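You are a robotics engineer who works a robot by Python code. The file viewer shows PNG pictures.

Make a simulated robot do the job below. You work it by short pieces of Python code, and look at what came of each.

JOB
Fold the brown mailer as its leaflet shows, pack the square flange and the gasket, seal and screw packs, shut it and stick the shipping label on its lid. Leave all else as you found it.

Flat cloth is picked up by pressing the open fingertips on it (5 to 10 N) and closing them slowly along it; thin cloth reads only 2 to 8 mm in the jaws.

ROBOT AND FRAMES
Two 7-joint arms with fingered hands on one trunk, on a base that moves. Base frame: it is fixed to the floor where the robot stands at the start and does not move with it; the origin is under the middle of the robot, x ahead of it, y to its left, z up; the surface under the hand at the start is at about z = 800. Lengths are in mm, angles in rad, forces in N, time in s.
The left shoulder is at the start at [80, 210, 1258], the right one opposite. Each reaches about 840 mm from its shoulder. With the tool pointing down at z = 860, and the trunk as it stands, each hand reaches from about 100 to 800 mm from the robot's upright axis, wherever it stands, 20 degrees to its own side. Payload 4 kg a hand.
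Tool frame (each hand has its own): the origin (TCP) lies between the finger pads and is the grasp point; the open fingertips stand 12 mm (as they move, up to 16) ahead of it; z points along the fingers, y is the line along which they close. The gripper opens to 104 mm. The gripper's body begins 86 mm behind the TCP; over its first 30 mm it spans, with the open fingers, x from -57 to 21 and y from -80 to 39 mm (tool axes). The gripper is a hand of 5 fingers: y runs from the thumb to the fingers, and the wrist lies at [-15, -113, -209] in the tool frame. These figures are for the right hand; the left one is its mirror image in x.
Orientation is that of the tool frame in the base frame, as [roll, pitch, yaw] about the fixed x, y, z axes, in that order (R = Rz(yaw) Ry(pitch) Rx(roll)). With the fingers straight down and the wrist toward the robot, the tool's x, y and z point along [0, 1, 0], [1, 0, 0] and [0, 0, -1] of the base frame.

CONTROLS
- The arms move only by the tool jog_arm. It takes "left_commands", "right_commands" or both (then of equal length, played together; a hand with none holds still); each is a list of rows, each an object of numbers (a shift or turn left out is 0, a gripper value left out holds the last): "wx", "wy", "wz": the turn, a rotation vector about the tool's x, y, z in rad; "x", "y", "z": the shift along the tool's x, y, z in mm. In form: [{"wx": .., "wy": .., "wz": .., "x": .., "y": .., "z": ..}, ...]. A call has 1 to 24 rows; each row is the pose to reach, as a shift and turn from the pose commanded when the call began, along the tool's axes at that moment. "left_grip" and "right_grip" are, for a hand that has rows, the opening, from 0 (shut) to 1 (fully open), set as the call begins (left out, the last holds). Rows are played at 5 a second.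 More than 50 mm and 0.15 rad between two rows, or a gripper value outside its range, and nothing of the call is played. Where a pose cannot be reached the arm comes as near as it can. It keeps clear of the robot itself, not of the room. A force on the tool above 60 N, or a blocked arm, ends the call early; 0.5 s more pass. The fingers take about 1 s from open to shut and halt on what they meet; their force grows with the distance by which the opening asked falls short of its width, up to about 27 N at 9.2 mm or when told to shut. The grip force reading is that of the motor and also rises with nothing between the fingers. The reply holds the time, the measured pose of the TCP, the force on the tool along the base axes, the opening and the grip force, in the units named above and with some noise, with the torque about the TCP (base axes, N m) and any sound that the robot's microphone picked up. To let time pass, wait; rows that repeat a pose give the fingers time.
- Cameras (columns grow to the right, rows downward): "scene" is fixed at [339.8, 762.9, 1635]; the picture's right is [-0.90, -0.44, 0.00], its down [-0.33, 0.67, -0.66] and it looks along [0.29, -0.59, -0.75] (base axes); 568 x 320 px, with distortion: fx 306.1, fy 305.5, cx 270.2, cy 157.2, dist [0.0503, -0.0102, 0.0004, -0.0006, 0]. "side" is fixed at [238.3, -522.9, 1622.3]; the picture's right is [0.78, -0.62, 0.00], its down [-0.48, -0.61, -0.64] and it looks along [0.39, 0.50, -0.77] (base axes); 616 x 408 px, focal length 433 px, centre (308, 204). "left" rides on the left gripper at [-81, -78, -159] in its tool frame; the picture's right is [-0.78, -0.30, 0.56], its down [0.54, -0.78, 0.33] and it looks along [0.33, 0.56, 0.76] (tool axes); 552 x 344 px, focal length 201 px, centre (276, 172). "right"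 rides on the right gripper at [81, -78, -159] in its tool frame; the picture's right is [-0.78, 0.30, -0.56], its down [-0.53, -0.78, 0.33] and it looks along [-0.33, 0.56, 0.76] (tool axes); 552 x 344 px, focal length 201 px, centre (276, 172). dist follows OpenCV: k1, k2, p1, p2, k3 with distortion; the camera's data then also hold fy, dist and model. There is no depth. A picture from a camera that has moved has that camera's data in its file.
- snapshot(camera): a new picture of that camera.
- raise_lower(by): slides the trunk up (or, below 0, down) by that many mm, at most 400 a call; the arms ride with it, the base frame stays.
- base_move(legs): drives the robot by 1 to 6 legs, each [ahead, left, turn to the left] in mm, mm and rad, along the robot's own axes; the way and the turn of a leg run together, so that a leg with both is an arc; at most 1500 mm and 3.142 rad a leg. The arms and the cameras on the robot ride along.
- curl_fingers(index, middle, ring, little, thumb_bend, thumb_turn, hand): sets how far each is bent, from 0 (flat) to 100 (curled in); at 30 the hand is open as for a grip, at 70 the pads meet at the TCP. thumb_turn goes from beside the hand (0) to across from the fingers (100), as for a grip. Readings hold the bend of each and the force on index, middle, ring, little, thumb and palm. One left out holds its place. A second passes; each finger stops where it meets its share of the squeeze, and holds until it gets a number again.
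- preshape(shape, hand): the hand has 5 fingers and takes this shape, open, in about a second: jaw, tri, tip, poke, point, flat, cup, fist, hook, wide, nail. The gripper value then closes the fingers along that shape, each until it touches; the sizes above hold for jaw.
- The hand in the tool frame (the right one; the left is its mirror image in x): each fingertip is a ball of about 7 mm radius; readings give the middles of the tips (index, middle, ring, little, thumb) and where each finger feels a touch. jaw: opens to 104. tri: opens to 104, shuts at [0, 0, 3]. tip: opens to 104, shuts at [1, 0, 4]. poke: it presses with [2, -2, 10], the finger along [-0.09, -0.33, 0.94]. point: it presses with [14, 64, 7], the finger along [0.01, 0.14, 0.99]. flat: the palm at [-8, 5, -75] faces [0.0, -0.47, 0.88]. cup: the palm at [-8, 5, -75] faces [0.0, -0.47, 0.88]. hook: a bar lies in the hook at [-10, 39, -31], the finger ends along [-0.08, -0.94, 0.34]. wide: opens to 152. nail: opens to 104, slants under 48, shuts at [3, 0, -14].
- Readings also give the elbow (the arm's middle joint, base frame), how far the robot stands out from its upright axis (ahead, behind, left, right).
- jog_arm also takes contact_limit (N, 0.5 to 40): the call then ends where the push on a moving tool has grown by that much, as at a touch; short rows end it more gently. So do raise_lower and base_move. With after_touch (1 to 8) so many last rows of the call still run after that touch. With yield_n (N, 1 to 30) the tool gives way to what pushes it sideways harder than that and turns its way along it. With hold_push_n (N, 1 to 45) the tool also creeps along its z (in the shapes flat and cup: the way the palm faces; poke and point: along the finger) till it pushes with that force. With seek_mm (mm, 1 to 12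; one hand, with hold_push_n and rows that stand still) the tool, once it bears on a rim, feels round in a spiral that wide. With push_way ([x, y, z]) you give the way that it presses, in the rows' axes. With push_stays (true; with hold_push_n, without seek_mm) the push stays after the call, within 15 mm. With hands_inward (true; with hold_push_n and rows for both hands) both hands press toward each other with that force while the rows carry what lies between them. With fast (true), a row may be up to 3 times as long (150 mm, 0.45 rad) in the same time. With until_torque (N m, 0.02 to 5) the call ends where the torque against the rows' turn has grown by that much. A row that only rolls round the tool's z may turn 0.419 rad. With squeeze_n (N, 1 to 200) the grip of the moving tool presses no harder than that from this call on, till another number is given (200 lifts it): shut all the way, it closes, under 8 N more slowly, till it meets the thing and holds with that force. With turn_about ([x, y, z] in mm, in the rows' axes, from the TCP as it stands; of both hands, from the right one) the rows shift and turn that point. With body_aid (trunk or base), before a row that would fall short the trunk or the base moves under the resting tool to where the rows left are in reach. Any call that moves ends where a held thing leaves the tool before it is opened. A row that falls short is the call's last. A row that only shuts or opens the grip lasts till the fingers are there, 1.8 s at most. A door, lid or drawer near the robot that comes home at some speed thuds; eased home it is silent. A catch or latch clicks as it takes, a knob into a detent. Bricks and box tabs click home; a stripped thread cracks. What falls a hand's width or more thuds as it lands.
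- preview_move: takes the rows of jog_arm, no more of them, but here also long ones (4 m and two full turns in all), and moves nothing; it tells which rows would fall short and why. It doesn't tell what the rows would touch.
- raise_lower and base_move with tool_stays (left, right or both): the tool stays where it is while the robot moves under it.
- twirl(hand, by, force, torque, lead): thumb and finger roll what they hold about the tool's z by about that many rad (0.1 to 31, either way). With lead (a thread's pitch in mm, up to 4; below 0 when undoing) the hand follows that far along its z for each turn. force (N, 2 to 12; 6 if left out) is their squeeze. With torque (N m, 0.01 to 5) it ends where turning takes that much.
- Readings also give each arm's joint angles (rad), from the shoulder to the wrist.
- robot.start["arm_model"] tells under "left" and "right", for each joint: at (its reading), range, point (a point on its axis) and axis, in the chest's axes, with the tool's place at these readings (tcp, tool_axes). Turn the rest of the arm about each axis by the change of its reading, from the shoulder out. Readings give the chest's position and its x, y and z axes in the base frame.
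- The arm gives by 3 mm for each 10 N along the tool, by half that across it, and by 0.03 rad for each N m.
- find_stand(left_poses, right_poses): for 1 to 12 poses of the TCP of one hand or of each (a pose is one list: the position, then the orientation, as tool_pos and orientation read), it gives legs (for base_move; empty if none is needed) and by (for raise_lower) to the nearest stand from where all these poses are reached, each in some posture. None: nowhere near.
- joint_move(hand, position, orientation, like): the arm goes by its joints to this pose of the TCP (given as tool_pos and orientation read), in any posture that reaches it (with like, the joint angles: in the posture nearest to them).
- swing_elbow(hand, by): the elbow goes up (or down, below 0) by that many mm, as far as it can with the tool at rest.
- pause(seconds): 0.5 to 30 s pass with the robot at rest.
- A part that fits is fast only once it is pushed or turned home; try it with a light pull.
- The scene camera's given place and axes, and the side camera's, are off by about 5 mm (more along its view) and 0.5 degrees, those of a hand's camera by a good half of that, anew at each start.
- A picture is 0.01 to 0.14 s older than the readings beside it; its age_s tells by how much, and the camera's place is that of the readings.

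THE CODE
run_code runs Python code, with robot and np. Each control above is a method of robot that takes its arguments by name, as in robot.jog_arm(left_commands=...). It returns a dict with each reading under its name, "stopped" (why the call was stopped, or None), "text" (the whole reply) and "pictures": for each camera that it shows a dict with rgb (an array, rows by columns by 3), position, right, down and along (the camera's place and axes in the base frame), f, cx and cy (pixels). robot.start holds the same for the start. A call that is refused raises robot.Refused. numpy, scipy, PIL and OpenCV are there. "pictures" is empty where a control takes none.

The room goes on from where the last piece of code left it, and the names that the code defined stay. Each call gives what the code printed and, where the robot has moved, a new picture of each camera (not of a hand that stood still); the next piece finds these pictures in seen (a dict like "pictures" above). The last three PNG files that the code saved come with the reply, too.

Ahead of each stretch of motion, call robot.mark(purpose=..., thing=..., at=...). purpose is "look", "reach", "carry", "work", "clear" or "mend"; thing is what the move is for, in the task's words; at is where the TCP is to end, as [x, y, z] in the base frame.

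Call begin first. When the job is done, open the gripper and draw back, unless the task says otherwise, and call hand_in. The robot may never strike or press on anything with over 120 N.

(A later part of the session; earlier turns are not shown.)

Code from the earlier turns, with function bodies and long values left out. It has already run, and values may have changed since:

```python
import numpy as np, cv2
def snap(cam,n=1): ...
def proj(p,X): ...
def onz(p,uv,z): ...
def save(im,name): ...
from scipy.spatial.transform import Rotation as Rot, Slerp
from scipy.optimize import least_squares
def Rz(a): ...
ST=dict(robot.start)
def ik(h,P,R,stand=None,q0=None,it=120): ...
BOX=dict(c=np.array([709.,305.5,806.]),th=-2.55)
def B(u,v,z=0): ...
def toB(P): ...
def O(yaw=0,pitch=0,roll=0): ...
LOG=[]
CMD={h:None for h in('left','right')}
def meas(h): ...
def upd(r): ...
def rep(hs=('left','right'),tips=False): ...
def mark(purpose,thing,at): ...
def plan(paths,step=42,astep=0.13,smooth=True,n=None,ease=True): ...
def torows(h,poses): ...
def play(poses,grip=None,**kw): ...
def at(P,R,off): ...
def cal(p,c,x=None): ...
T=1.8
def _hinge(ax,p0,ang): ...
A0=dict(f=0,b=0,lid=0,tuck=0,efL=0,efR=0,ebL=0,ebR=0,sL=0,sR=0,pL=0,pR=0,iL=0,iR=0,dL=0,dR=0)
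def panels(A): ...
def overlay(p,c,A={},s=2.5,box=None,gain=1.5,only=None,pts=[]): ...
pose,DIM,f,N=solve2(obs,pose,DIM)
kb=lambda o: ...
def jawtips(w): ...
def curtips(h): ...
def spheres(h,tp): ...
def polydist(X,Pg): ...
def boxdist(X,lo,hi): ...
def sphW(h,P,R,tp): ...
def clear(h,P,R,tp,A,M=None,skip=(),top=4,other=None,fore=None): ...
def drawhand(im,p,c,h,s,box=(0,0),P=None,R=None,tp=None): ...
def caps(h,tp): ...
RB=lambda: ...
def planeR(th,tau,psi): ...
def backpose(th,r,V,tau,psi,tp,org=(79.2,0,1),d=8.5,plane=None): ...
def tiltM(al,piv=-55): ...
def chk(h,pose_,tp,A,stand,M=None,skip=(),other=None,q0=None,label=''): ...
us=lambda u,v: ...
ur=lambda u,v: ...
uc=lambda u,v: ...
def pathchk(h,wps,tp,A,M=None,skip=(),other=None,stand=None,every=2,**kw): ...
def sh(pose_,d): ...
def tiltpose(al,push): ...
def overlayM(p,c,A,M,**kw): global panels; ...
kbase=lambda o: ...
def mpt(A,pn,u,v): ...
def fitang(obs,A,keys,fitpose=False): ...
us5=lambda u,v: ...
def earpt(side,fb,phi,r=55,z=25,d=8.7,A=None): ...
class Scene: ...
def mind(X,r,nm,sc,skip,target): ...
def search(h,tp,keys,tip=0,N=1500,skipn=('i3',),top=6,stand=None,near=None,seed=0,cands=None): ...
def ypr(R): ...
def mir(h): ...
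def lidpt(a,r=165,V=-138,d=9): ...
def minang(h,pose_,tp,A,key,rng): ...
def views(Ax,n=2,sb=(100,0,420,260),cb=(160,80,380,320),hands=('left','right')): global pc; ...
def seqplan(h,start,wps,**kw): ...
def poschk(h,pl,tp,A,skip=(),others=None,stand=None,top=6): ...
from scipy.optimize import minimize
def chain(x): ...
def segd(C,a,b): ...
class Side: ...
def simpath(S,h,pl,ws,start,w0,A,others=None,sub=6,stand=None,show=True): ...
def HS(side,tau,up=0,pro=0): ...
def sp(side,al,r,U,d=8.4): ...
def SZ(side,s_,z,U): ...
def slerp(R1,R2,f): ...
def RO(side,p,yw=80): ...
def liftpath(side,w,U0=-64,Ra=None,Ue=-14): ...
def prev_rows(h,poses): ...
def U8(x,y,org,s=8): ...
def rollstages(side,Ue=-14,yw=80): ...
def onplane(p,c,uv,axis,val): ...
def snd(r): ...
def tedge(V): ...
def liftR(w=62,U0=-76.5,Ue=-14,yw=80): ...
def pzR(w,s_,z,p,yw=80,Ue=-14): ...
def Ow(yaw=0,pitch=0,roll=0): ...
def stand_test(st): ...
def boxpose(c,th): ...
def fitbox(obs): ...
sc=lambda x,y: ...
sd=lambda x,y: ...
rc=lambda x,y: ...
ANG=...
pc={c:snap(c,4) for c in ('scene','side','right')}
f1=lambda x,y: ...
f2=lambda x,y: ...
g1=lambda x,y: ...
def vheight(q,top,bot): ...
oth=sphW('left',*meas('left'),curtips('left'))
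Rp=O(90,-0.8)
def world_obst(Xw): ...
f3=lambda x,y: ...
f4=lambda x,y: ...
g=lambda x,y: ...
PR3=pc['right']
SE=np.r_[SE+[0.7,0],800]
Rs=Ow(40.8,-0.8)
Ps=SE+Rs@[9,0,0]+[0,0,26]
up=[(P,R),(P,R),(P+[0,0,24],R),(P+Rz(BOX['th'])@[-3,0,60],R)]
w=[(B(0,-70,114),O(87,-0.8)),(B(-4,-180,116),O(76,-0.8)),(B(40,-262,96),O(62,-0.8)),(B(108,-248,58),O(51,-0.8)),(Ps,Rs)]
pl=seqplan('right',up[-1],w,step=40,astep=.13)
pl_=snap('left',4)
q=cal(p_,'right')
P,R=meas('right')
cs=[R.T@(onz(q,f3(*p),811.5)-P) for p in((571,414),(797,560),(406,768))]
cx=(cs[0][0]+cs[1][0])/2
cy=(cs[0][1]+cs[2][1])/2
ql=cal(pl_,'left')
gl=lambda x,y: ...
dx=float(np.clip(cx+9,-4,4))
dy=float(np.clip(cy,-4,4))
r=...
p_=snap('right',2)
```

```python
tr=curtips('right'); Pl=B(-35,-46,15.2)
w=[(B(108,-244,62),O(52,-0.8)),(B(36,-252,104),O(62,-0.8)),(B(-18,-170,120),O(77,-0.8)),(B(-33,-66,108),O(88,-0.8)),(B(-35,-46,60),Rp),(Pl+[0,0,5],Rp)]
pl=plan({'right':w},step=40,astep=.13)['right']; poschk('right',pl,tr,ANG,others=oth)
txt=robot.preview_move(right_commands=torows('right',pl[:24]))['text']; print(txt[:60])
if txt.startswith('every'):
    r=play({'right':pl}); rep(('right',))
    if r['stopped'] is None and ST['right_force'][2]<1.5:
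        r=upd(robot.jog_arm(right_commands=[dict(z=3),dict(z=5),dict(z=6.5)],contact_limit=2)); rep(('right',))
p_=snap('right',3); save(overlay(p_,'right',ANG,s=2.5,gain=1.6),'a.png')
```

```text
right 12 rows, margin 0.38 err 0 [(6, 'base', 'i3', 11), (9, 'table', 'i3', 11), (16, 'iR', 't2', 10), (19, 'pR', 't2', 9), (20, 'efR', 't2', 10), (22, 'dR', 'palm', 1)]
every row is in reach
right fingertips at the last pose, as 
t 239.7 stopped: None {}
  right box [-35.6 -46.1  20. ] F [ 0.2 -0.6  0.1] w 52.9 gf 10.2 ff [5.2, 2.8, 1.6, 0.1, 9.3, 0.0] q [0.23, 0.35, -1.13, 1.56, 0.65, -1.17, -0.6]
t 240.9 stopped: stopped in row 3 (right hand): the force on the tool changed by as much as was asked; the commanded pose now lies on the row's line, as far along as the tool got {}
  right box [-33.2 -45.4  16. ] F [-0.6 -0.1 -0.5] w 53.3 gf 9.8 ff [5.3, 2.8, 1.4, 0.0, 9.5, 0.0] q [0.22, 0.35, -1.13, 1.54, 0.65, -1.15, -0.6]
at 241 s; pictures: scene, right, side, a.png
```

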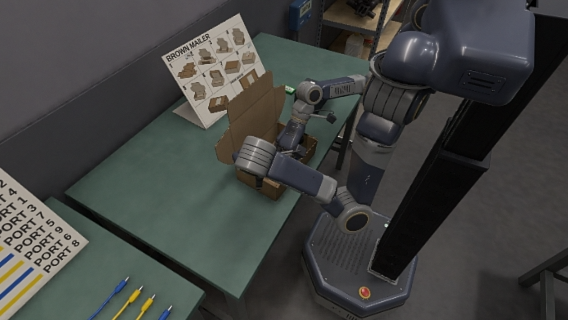

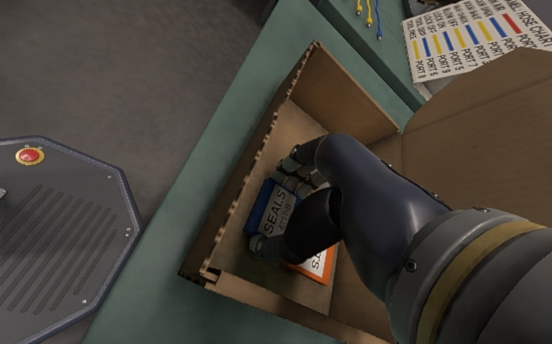

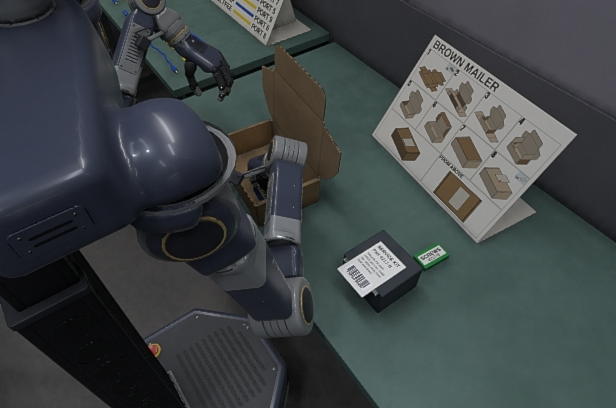

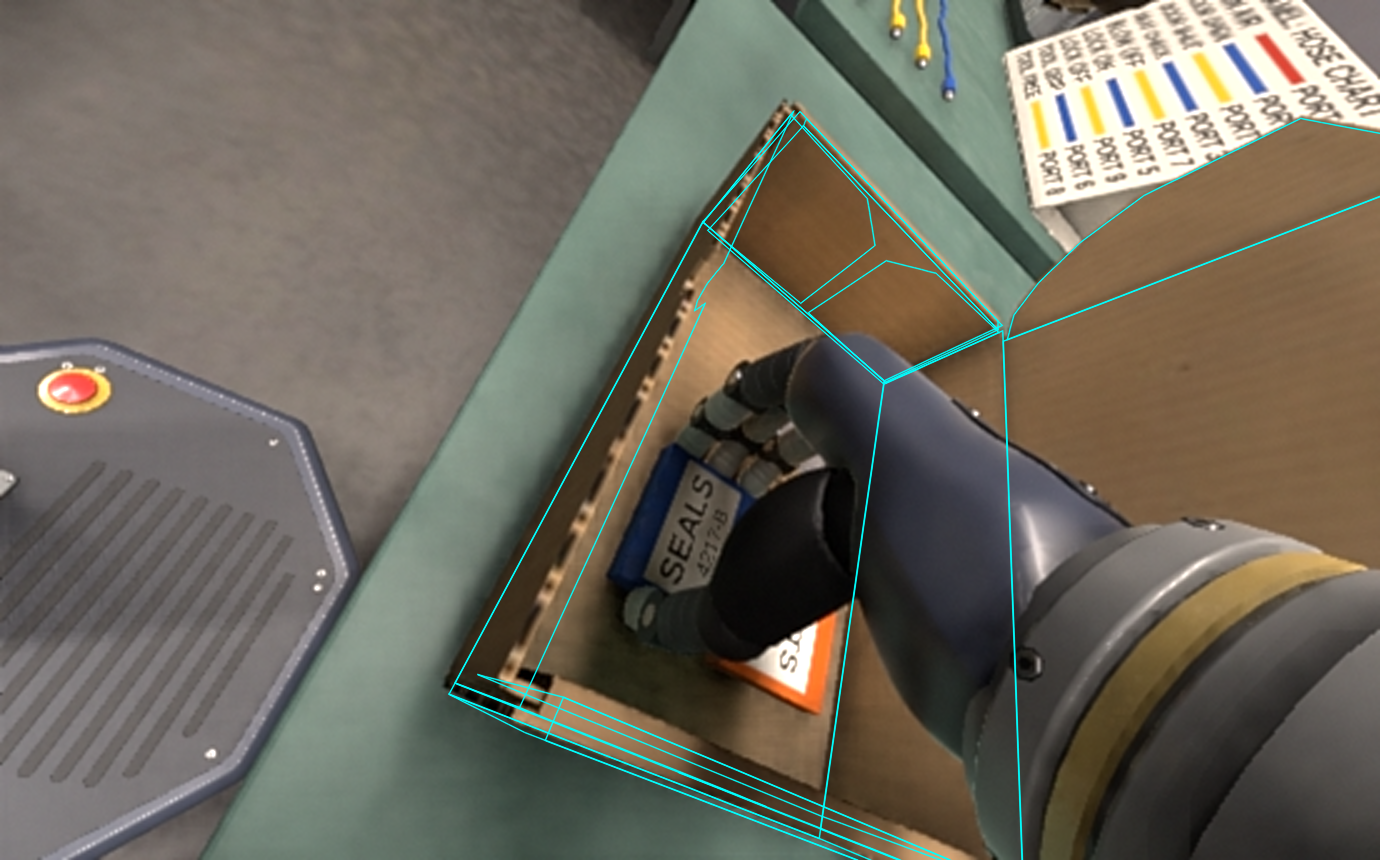

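```python
P,R=meas('right')
SC=np.array([781.3,-287.5,800]); Rc=Ow(-8,-0.8); Pc=SC+Rc@[4,0,0]+[0,0,27]
up=[(P,R),(P,R),(P+[0,0,24],R),(P+[0,0,60],R)]
w=[(B(-32,-70,114),O(86,-0.8)),(B(-22,-200,122),O(62,-0.8)),(np.array([690,-215,922.]),Ow(22)),(np.array([770,-277,900.]),Ow(-3)),(Pc+[0,0,25],Rc),(Pc,Rc)]
pl=seqplan('right',up[-1],w,step=44,astep=.135); poschk('right',pl,jawtips(88),ANG,others=oth); chk('right',(Pc-[0,0,14],Rc),jawtips(88),ANG,None)
txt=robot.preview_move(right_commands=torows('right',(up+pl)[:24]))['text']; print(txt[:60])
```

```text
right 15 rows, margin 0.39 err 0 [(10, 'holder', 't3', 12), (11, 'iR', 't3', 0), (11, 'pR', 't3', 0), (15, 'table', 'm3', 14), (17, 'efR', 't3', 0), (17, 'sR', 't3', 0)]
 right [ 210. -384.   13.] err 0/0 mg 0.96 [0.7, 0.4, -0.8, 1.4, 0.2, -1.0, 0.1] elb [ 374. -284.  973.] [(1, 'table', 'm3'), (11, 'holder', 't2'), (51, 'leaflet', 'm2'), (101, 'dR', 'cam')]
every row is in reach
right fingertips at the last pose, as
at 241 s; pictures: scene, side
```

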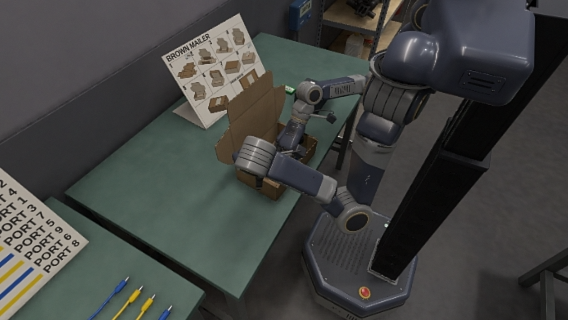

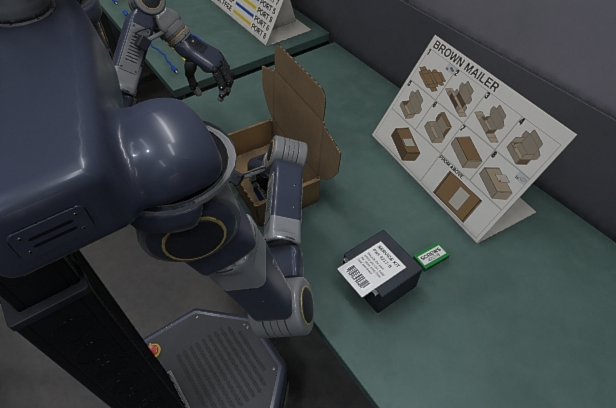

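```python
mark('clear','seal pack',up[-1][0])
r=play({'right':up},grip={'right':0.68},squeeze_n=200); snd(r)
mark('reach','screw pack',Pc-[0,0,14])
r=play({'right':pl},grip={'right':0.83}); rep(('right',)); print(meas('right')[0],Pc)
p_=snap('right',6); save(overlay(p_,'right',None,s=7,box=(180,120,350,290),gain=1.3),'a.png')
pl_=snap('left',4); save(overlay(pl_,'left',None,s=6,box=(250,0,430,210),gain=1.5),'b.png')
```

```text
sound: []
t 247.6 stopped: None {}
  right box [ 211.8 -384.    27.7] F [-0.2  0.4 -0.9] w 86.9 gf 0.1 ff [0.0, 0.1, 0.0, 0.0, 0.0, 0.1] q [0.68, 0.35, -0.69, 1.46, 0.15, -1.1, 0.12]
[ 783.3 -283.3  827.7] [ 781.9 -283.5  827. ]
at 248 s; pictures: scene, right, side, a.png, b.png
```

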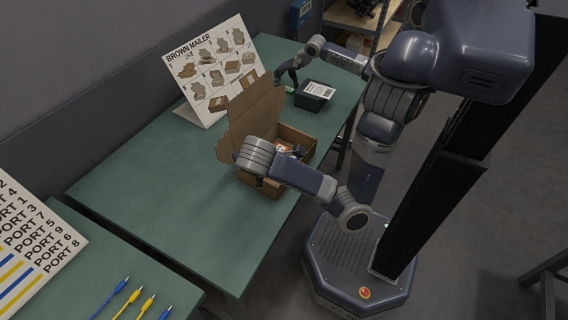

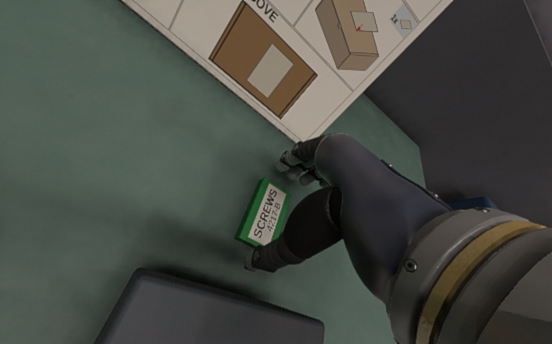

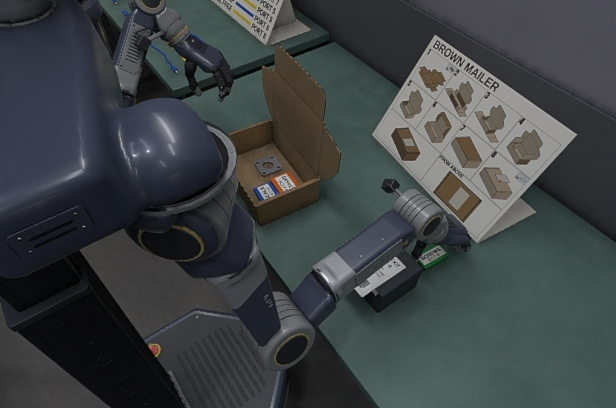

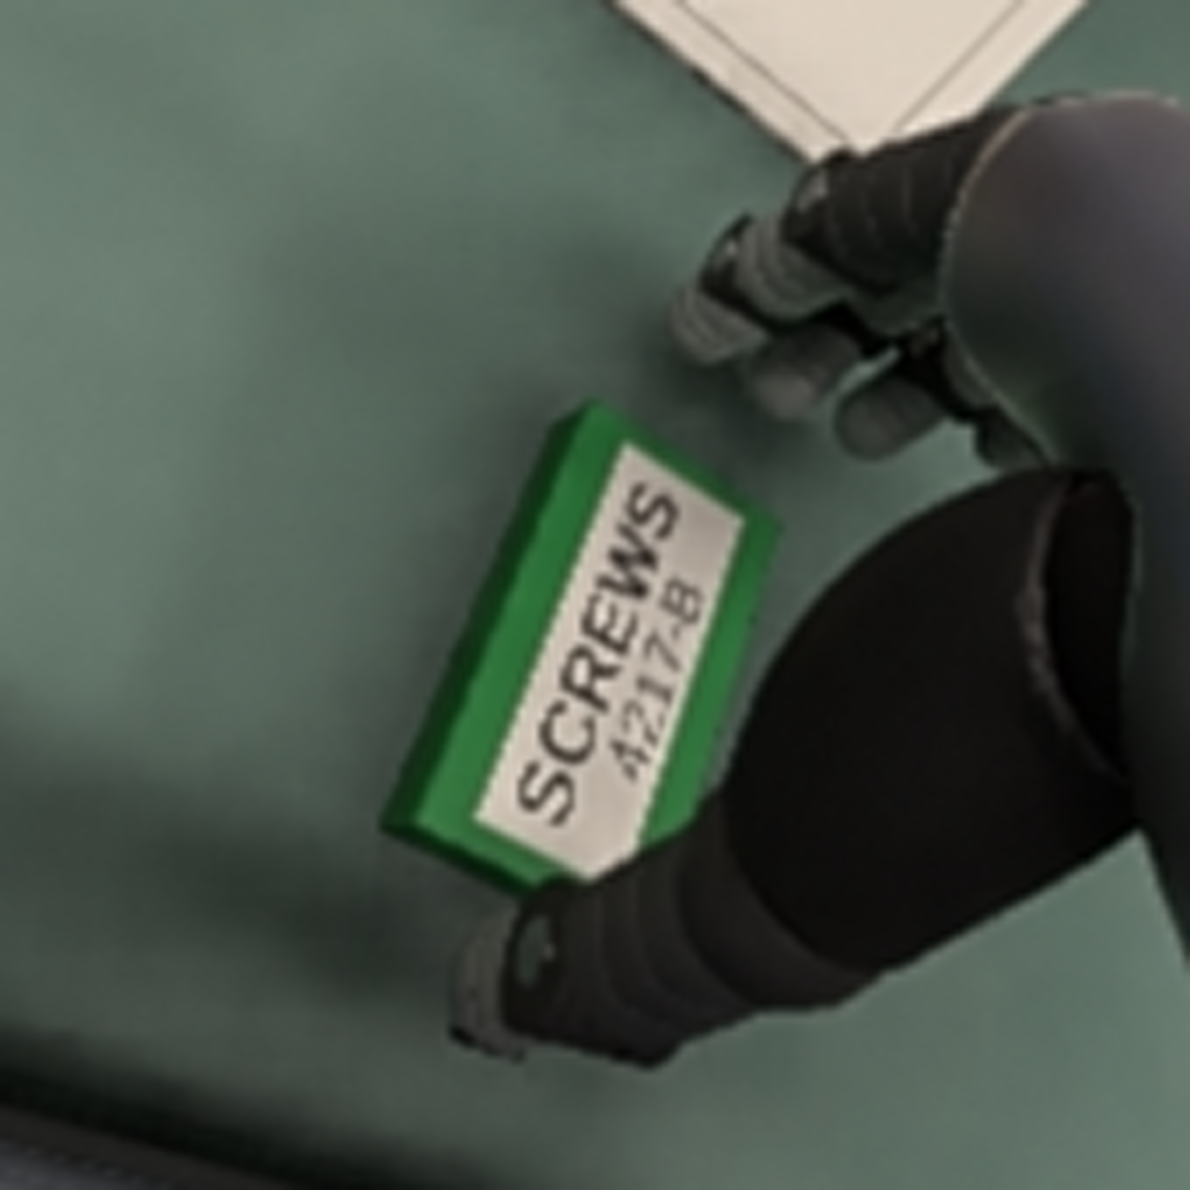

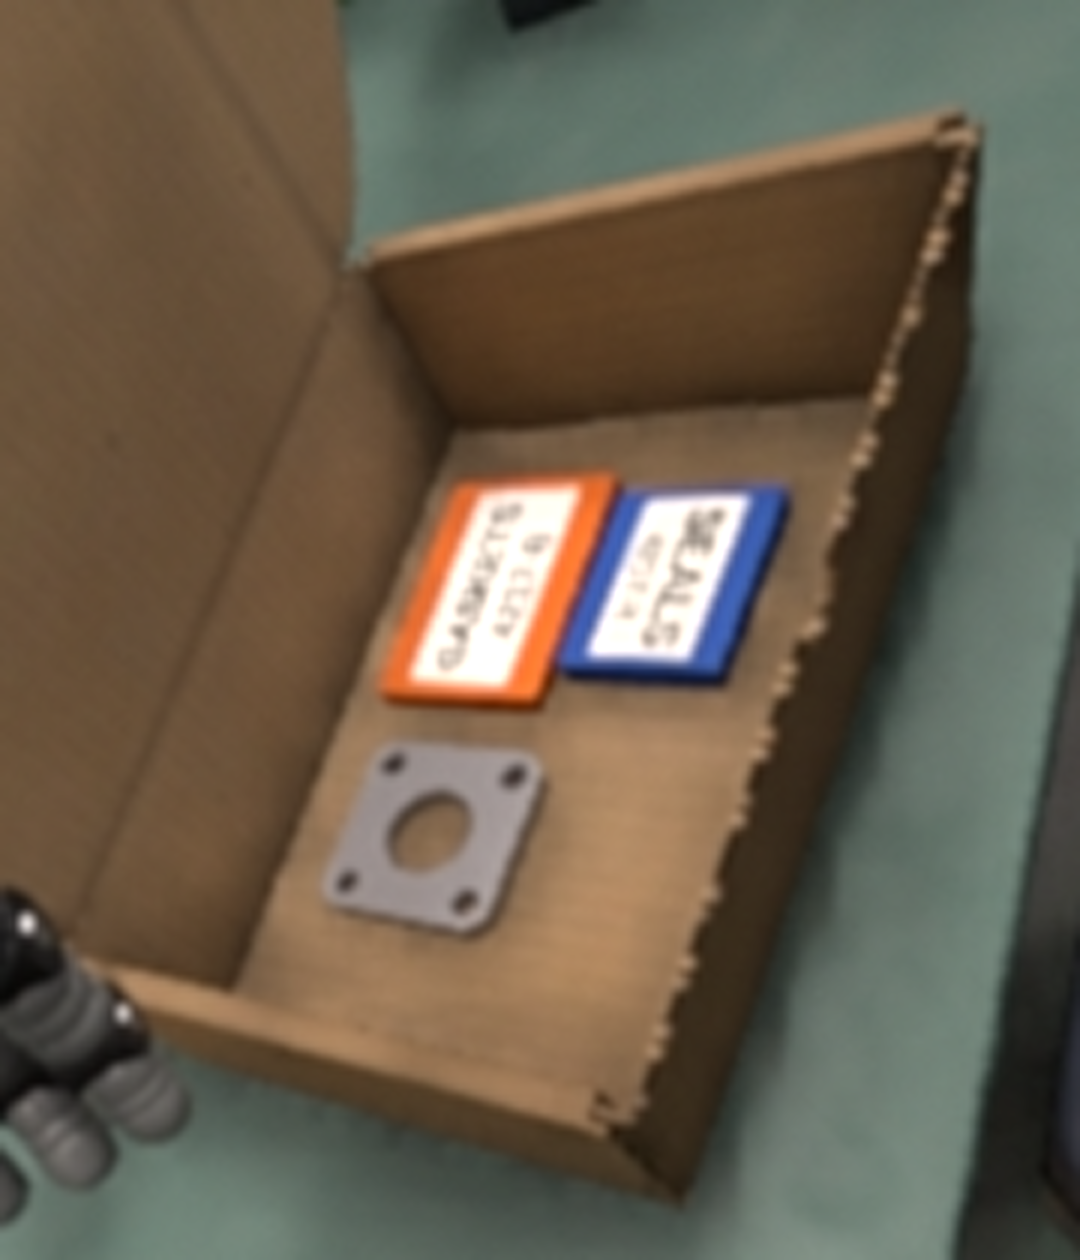

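```python
q=cal(p_,'right'); P,R=meas('right'); PR4=p_
cs=[R.T@(onz(q,f3(*p),813)-P) for p in((592,400),(783,524),(415,820))]; print(np.round(cs,1).tolist())
cx=(cs[0][0]+cs[1][0])/2; cy=(cs[0][1]+cs[2][1])/2; print(cx,cy)
dx=float(np.clip(cx+10,-7,7)); dy=float(np.clip(cy,-4,4))
r=upd(robot.jog_arm(right_commands=[dict(x=dx*.8,y=dy*.8,z=10),dict(x=dx,y=dy,z=14)])); CMD['right']=None; print(meas('right')[0],ST['right_force'])
r=upd(robot.jog_arm(right_commands=[{}]*3,right_grip=0,squeeze_n=10)); rep(('right',)); print(meas('right')[0],ST['right_fingertips'],LOG[-1].get('right_touch'))
if ST['right_grip_width']>56:
    tr=curtips('right'); P,R=meas('right'); Pl=B(-41,38,16.2)
    w=[(P+[0,0,45],R),(np.array([768,-272,905.]),Ow(-2,-0.8)),(np.array([690,-210,926.]),Ow(22,-0.8)),(B(-28,-180,126),O(62,-0.8)),(B(-39,0,112),O(86,-0.8)),(B(-41,37,66),Rp),(Pl+[0,0,5],Rp)]
    pl=plan({'right':w},step=42,astep=.13)['right']; poschk('right',pl,tr,ANG,others=oth)
    txt=robot.preview_move(right_commands=torows('right',pl[:24]))['text']; print(txt[:60])
    if txt.startswith('every'):
        mark('carry','screw pack',Pl)
        r=play({'right':pl}); rep(('right',))
        if r['stopped'] is None and ST['right_force'][2]<1.5:
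            r=upd(robot.jog_arm(right_commands=[dict(z=3),dict(z=5),dict(z=6.5)],contact_limit=2)); rep(('right',))
p_=snap('right',3); save(overlay(p_,'right',ANG,s=2.5,gain=1.6),'a.png')
pl_=snap('left',4); save(overlay(pl_,'left',None,s=6,box=(250,0,430,210),gain=1.5),'b.png')
```

```text
[[13.6, 31.6, 14.4], [-26.3, 32.0, 14.2], [13.4, -37.5, 15.2]]
-6.359184155321748 -2.9087824424819075
[ 778.3 -279.3  812.9] [-0.3, 0.4, 0.2]
t 250.4 stopped: None {}
  right box [ 207.5 -380.4   14.8] F [0.  0.6 0.2] w 65.5 gf 10.2 ff [4.4, 3.6, 1.1, 0.0, 9.1, 0.0] q [0.71, 0.33, -0.73, 1.44, 0.14, -1.06, 0.13]
[ 779.6 -279.   814.8] [[6.1, 39.2, 3.6], [-11.1, 39.3, 3.5], [-28.4, 38.4, 0.5], [-42.7, 35.5, -12.0], [0.2, -41.7, 2.3]] [[5.7, 34.0, 4.1], [-10.7, 33.8, 3.8], [-27.8, 33.2, -0.3], None, [0.6, -36.6, 2.3]]
right 19 rows, margin 0.38 err 0 [(8, 'base', 'i3', 18), (10, 'table', 'i3', 18), (13, 'holder', 't2', 0), (20, 'iL', 'm1', 17), (21, 'pL', 'm1', 17), (24, 'efL', 'm1', 17)]
every row is in reach
right fingertips at the last pose, as 
t 254.8 stopped: None {}
  right box [-42.3  36.2  18.8] F [-0.   0.9  0. ] w 66.4 gf 10.6 ff [4.4, 3.5, 1.3, 0.0, 9.1, 0.1] q [-0.13, 0.57, -1.09, 1.33, 0.7, -1.01, -0.35]
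t 255.8 stopped: stopped in row 3 (right hand): the force on the tool changed by as much as was asked; the commanded pose now lies on the row's line, as far along as the tool got {}
  right box [-41.4  37.2  17.6] F [0.4 0.2 0.4] w 66.4 gf 9.7 ff [4.5, 3.5, 1.3, 0.0, 9.3, 0.0] q [-0.13, 0.56, -1.09, 1.32, 0.7, -1.0, -0.35]
at 256 s; pictures: scene, right, side, a.png, b.png
```

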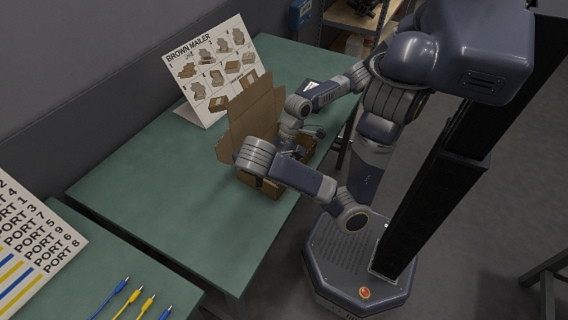

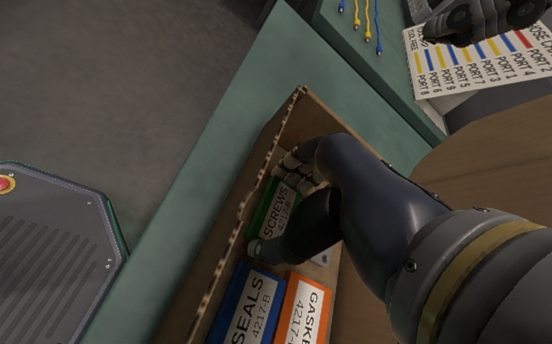

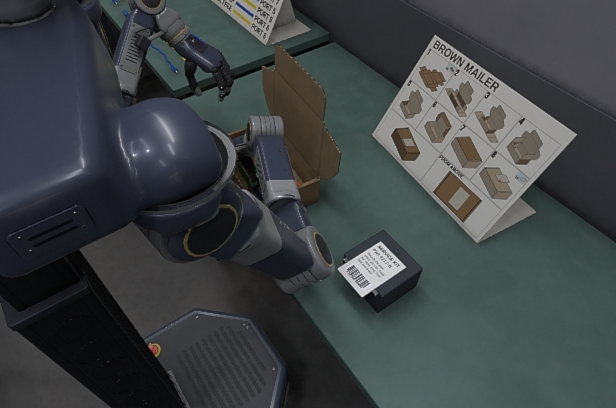

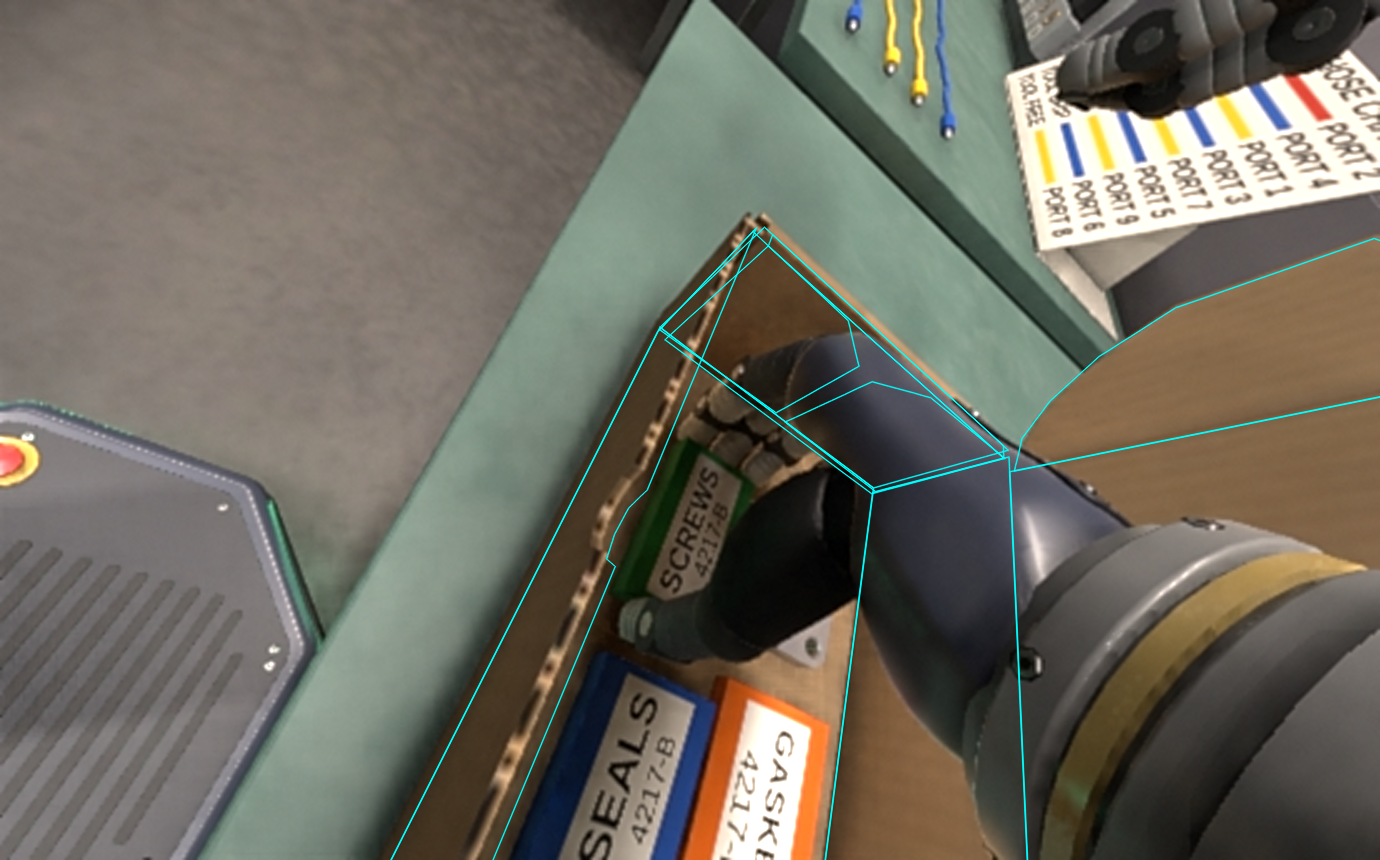

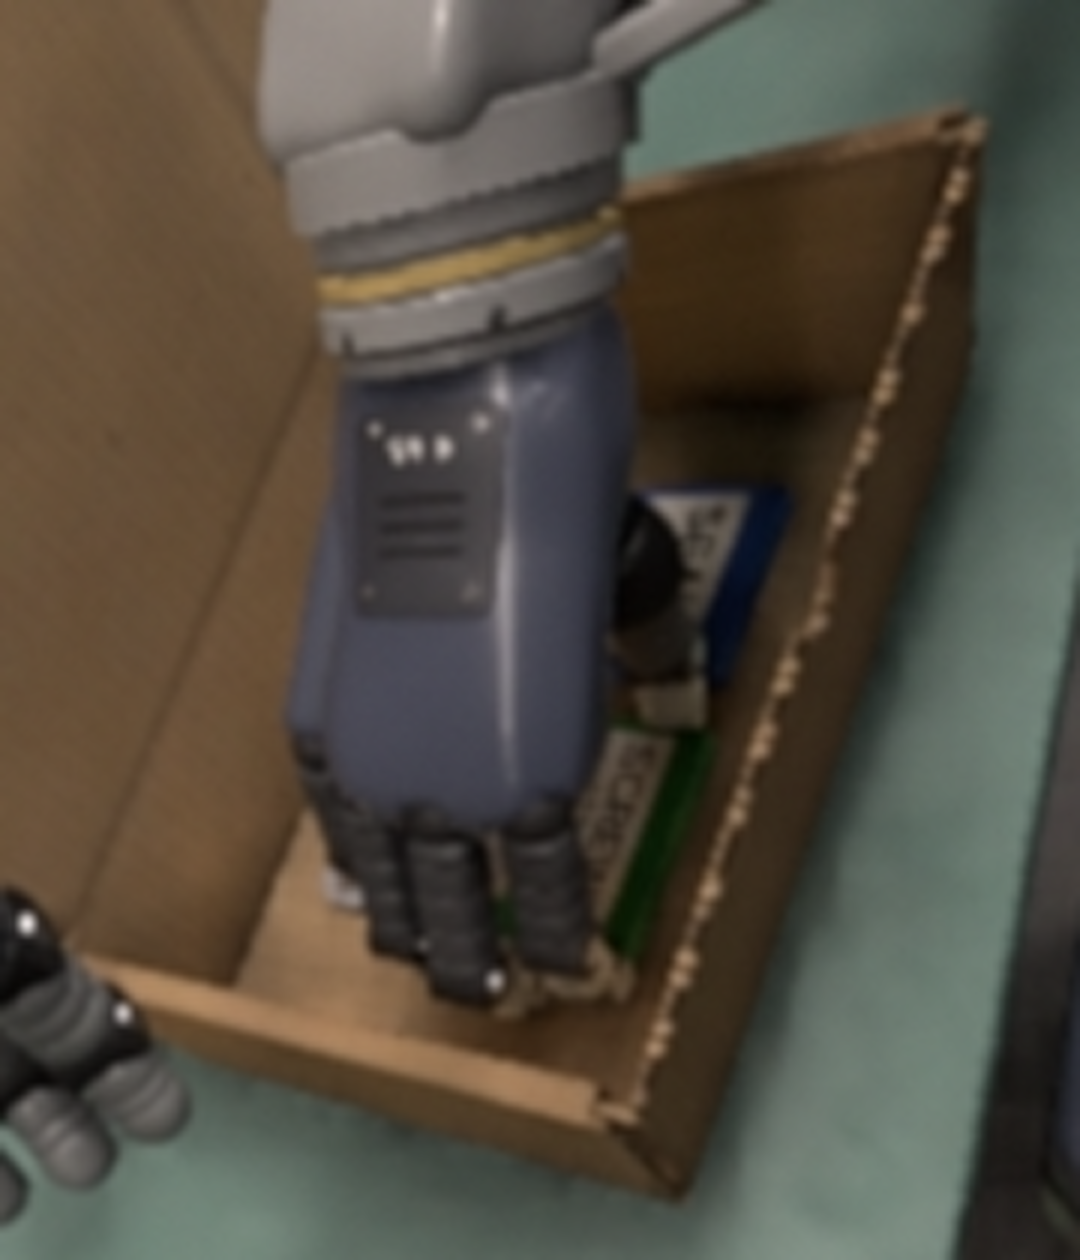

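```python
PR5=snap('right',8); PL5=snap('left',8); PD5=snap('side',8); PS5=snap('scene',8)
qr=cal(PR5,'right'); ql=cal(PL5,'left'); q3=cal(PR3,'right')
def fitline(obs,x0):
    "line parallel to V at (U,z) seen at the given pixels"
    def res(x):
        out=[]
        for q,uv in obs:
            e=proj(q,np.array([B(x[0],-50,x[1]),B(x[0],50,x[1])])); t=e[1]-e[0]; t/=np.linalg.norm(t); out.append(t[0]*(uv-e[0])[1]-t[1]*(uv-e[0])[0])
        return out
    s=least_squares(res,x0); print(s.x.round(1),np.round(s.fun,1).tolist()); return s.x
r25=lambda x,y:U8(x,y,(0,0),2.5); r18=lambda x,y:U8(x,y-619,(0,0),1.8)
print('front top'); fitline([(qr,r25(752,218)),(qr,r25(655,430)),(qr,r25(545,685)),(qr,r25(478,843)),(ql,gl(657,1040)),(ql,gl(740,812)),(ql,gl(865,447)),(ql,gl(955,182)),(q3,r18(135,997)),(q3,r18(300,825)),(q3,r18(470,660))],[-82,78])
save(overlay(PR5,'right',None,s=10,box=(270,70,390,170),gain=1.7),'a.png'); save(overlay(PR3,'right',None,s=8,box=(60,180,200,270),gain=1.7),'b.png')
save(overlay(PL5,'left',{**ANG},s=4,box=(100,0,430,210),gain=1.6),'c.png')
```

```text
front top
[-86.1  79.2] [0.9, -0.7, -0.1, 0.6, -0.2, -0.8, -0.4, -0.1, -0.3, -1.1, 2.7]
at 256 s; pictures: a.png, b.png, c.png
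```

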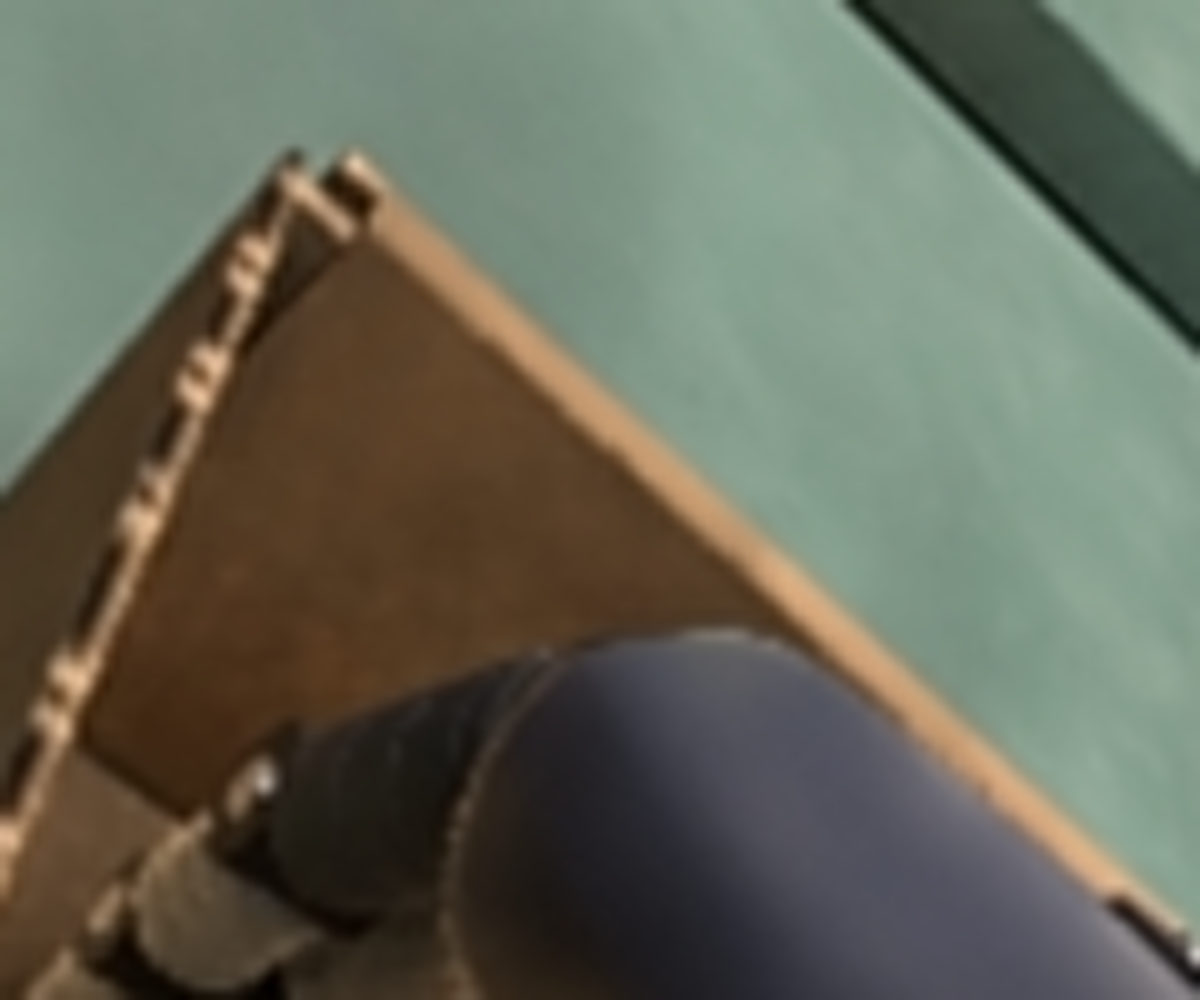

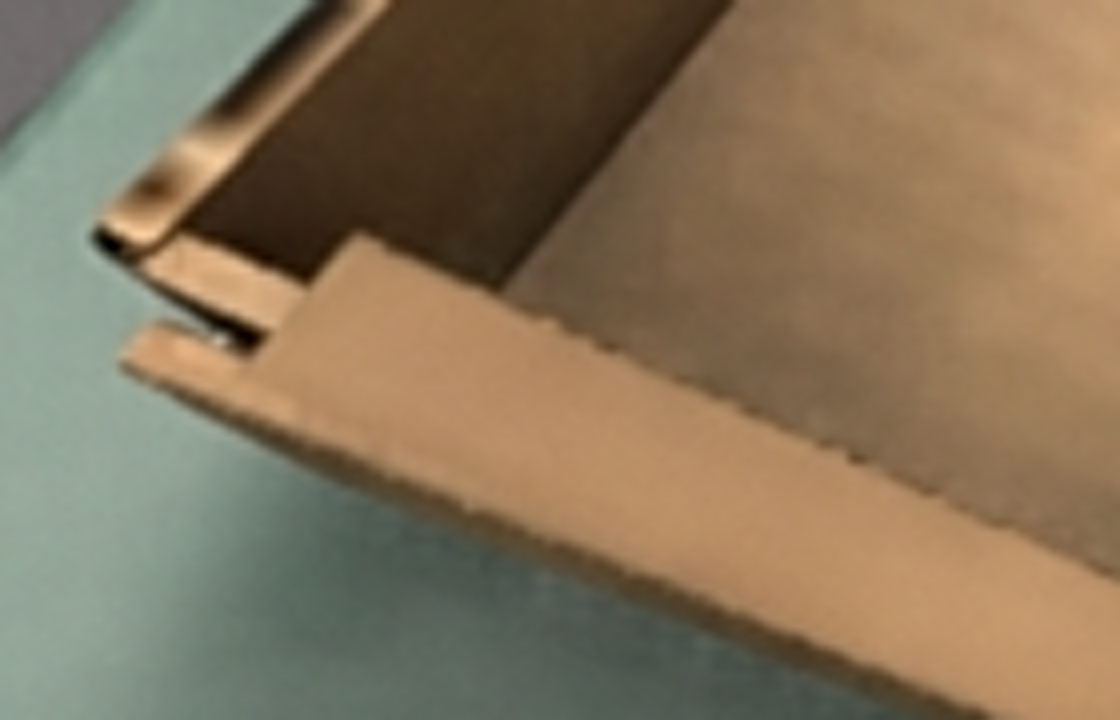

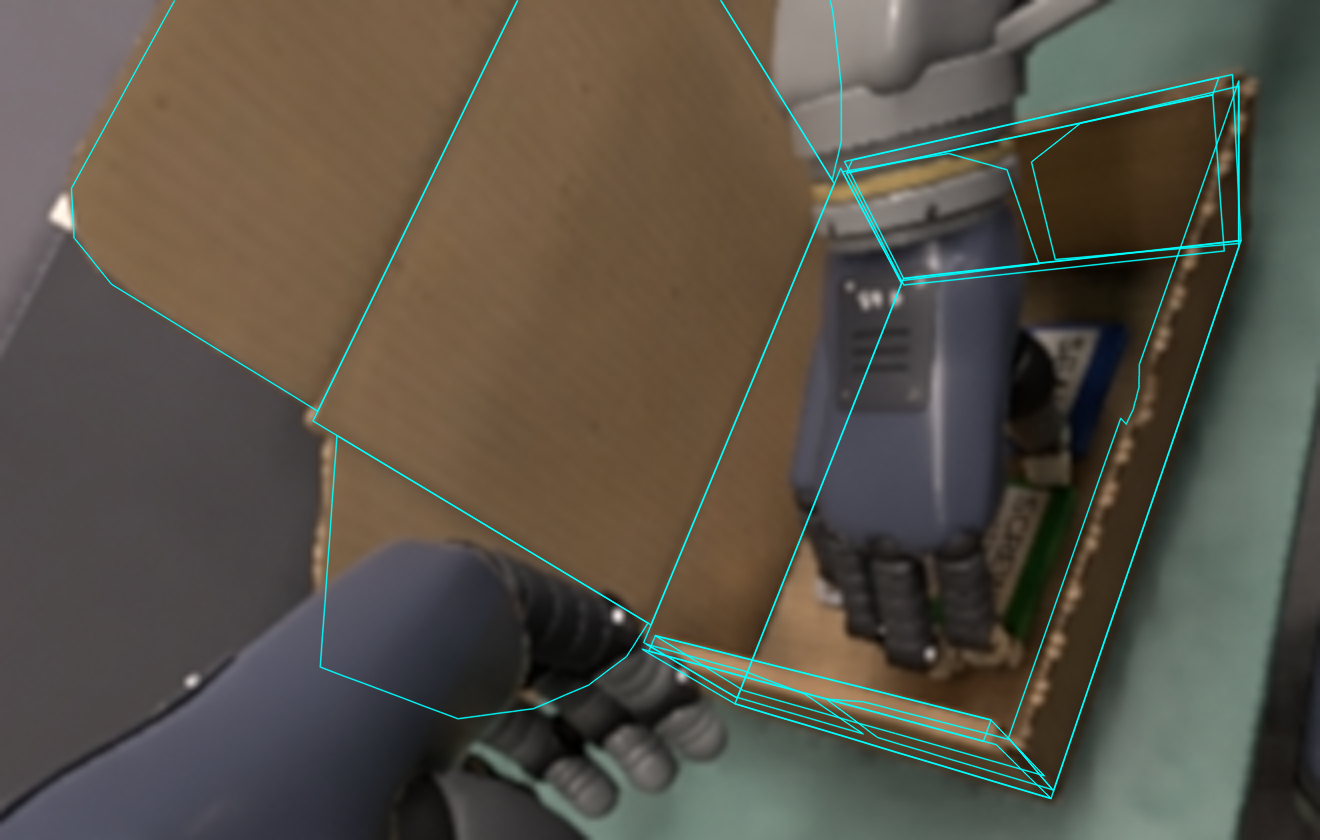

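```python
ANG.update(f=85.5)
ITEMS=[((-8,10,0),(53,71,11)),((2,-89,0),(60,-9,11)),((-48,-77,0),(-1,-17,15)),((-52,1,0),(-11,72,16))]
class Lid:
    K=['b','lid','tuck','dL','dR']; L=np.array([245,229,222,145,145])*0.75
    def __init__(s,A):
        s.x=np.array([A.get(k,0) for k in s.K],float); s.x0=s.x.copy(); s.dy=42.; s.base=dict(A); s.con={}
    def A(s): return {**s.base,**dict(zip(s.K,[float(a) for a in s.x]))}
    def geo(s,x):
        a,hb,lid,d=DIM['a'],DIM['hb'],DIM['lid'],DIM['d']; z=T/2+.2
        Mb=_hinge([0,-1,0],[a,0,z],x[0]); Ml=Mb@_hinge([0,-1,0],[hb,0,z],x[1])
        return dict(lid=Ml,tuck=Ml@_hinge([0,-1,0],[lid,0,z],x[2]),dL=Ml@_hinge([1,0,0],[0,d,z],x[3]),dR=Ml@_hinge([-1,0,0],[0,-d,z],x[4]))
    def step(s,X,r,nm,pin=None,skip=(),fix=None):
        Xb=toB(X); ok=~np.isin(nm,skip); z=T/2+.2
        def dists(x,sel=None):
            out={}
            for n,M in s.geo(x).items():
                idx=np.nonzero(ok)[0] if sel is None else sel[n]
                if len(idx)==0: out[n]=np.zeros(0); continue
                out[n]=polydist((Xb[idx]-M[:3,3])@M[:3,:3],FLAT[n])-1.4-r[idx]
            return out
        d0=dists(s.x); base=np.nonzero(ok)[0]; sel={n:base[d<14] for n,d in d0.items()}
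        def E(x):
            d=np.abs(x-s.x0); e=(np.where(d<s.dy,.5*d*d/s.dy,d-s.dy/2)*s.L).sum()*np.pi/180
            e+=.5*4*sum((np.minimum(v,0)**2).sum() for v in dists(x,sel).values())
            e+=.5*3*(max(0,x[0]-90.3)**2+min(0,x[0]-85.5)**2)
            if pin is not None:
                M=s.geo(x)['tuck']; p=(M@np.array([DIM['lid']+pin[0],0,z,1]))[:3]; e+=.5*2*((p-pin[1])[[0,2]]**2).sum()
            return e+1e-3*((x-s.x)**2).sum()
        s.x=minimize(E,s.x,method='L-BFGS-B',bounds=[(a-8,a+8) for a in s.x],options=dict(maxiter=40)).x
        d=s.x-s.x0; s.x0+=np.sign(d)*np.maximum(np.abs(d)-s.dy,0)
        s.con={}
        for n,v in dists(s.x,sel).items():
            for j in np.nonzero(v<-.02)[0]: k=n+':'+str(nm[sel[n][j]]); s.con[k]=round(float(s.con.get(k,0)-4*v[j]),1)
FLAT={n:Pg for n,(M,Pg) in panels({k:0 for k in A0}).items()}
def simlid(S,h,pl,ws,start,w0,others=None,sub=4,pin=None,skip=(),show=True,q=None):
    prev=start; pw=w0; tr_=[]
    for i,(p,w) in enumerate(zip(pl,ws)):
        sl=Slerp([0,1],Rot.from_matrix([prev[1],p[1]]))
        for f in np.arange(1,sub+1)/sub:
            P=prev[0]*(1-f)+p[0]*f; R=sl([f]).as_matrix()[0]
            S.step(*sphW(h,P,R,jawtips(pw*(1-f)+w*f)),pin=None if pin is None else (pin,toB(P+R@[0,0,3.3])),skip=skip)
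        prev=p; pw=w; tr_.append(S.x.copy())
        if show:
            s=ik(h,*p,None,q0=q,it=50); q=s['q']
            cl=[c for c in clear(h,*p,jawtips(w),S.A(),top=30,other=others,fore=s) if c[1] not in('lid','tuck','dL','dR') or c[2]=='fore'][:2]
            print(i,'w',round(w),np.round(S.x).astype(int).tolist(),S.con,'| mg %.2f e%.0f'%(s['margin'],s['err']),cl)
    return np.array(tr_)
def lidP(A,n,u,v,d=0):
    "point of a lid panel (blank coordinates), d above its outer face's mid-plane"
    return B(*(panels(A)[n][0]@np.array([u,v,T/2+.2-d,1]))[:3])
Rhold=(B(-28,-47,26),O(90,-0.8)); t30=jawtips(30); oth=sphW('right',*Rhold,t30)
chk('right',Rhold,t30,ANG,None)
VT=45; RHO=54
def tuckpose(lam,th,pitch,yaw=0):
    b=np.clip(90-lam,86,90); A={**ANG,'b':b,'lid':90-lam-b,'tuck':th}
    return at(lidP(A,'tuck',DIM['lid']+RHO,VT),O(yaw,pitch,0),[0,0,3.3])
st=tuckpose(4.3,0,18)
WT=[tuckpose(-2,14,36),tuckpose(2,40,52),tuckpose(12,72,62),tuckpose(22,108,70)]
print([np.round(toB(w[0])).tolist() for w in [st]+WT])
S=Lid(ANG); pl=seqplan('left',st,WT,step=16,astep=.11)
simlid(S,'left',pl,[3]*len(pl),st,3,oth,pin=RHO,skip=('i3','m3','r3','t3'));
```

```text
 right [-28. -47.  26.] err 0/0 mg 0.85 [0.3, 0.4, -1.2, 1.6, 0.7, -1.2, -0.6] elb [ 416. -260.  980.] [(12, 'base', 'm3'), (15, 'table', 'm3'), (24, 'iR', 't1'), (24, 'pR', 't1')]
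[[99.0, 45.0, 289.0], [57.0, 45.0, 287.0], [51.0, 45.0, 277.0], [67.0, 45.0, 258.0], [85.0, 45.0, 226.0]]
0 w 3 [88, -3, 8, 0, 0] {'tuck:l3': 2.2} | mg 0.30 e0 [(142, 'f', 'fore'), (143, 'efL', 'fore')]
1 w 3 [89, -1, 10, 0, 0] {'tuck:l3': 2.3} | mg 0.20 e0 [(148, 'other', 'cam'), (158, 'f', 'fore')]
2 w 3 [90, 2, 12, 0, 0] {'tuck:l3': 2.7} | mg 0.13 e0 [(143, 'other', 'cam'), (188, 'f', 'fore')]
3 w 3 [89, 3, 16, 0, 0] {'tuck:l3': 3.4} | mg 0.10 e0 [(137, 'other', 'cam'), (193, 'b', 't3')]
4 w 3 [87, 5, 23, 0, 0] {'tuck:l3': 3.6} | mg 0.12 e0 [(130, 'other', 'cam'), (191, 'b', 't3')]
5 w 3 [85, 6, 33, 0, 0] {'tuck:l3': 3.3} | mg 0.17 e0 [(112, 'other', 'cam'), (186, 'b', 't3')]
6 w 3 [85, 0, 50, 0, 0] {'tuck:l3': 1.8} | mg 0.27 e0 [(90, 'other', 'cam'), (176, 'b', 't3')]
7 w 3 [85, -6, 69, 0, 0] {} | mg 0.39 e0 [(69, 'other', 'cam'), (146, 'f', 'wrist')]
8 w 3 [85, -11, 86, 0, 0] {} | mg 0.49 e0 [(55, 'other', 'cam'), (120, 'f', 'wrist')]
9 w 3 [85, -15, 101, 0, 0] {} | mg 0.59 e0 [(47, 'other', 'cam'), (91, 'f', 'fore')]
10 w 3 [85, -16, 106, 0, 0] {} | mg 0.56 e0 [(46, 'other', 'cam'), (81, 'f', 'fore')]
at 256 s; pictures: none, as the robot has not moved
```

```python
views(ANG,2,sb=(150,20,400,270),cb=(180,60,380,280))
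print(DIM,VT,RHO,ITEMS)
```

```text
{'a': np.float64(79.16520780203555), 'b': np.float64(125.99394364704717), 'hb': np.float64(155.9787920774372), 'lid': np.float64(310.6578807127114), 'e': np.float64(122.82328664267934), 'sw': np.float64(203.16837748916987), 'sp': np.float64(210.46837748914186), 'd': np.float64(114.3590069939929)} 45 54 [((-8, 10, 0), (53, 71, 11)), ((2, -89, 0), (60, -9, 11)), ((-48, -77, 0), (-1, -17, 15)), ((-52, 1, 0), (-11, 72, 16))]
at 256 s; pictures: a.png, c.png
```

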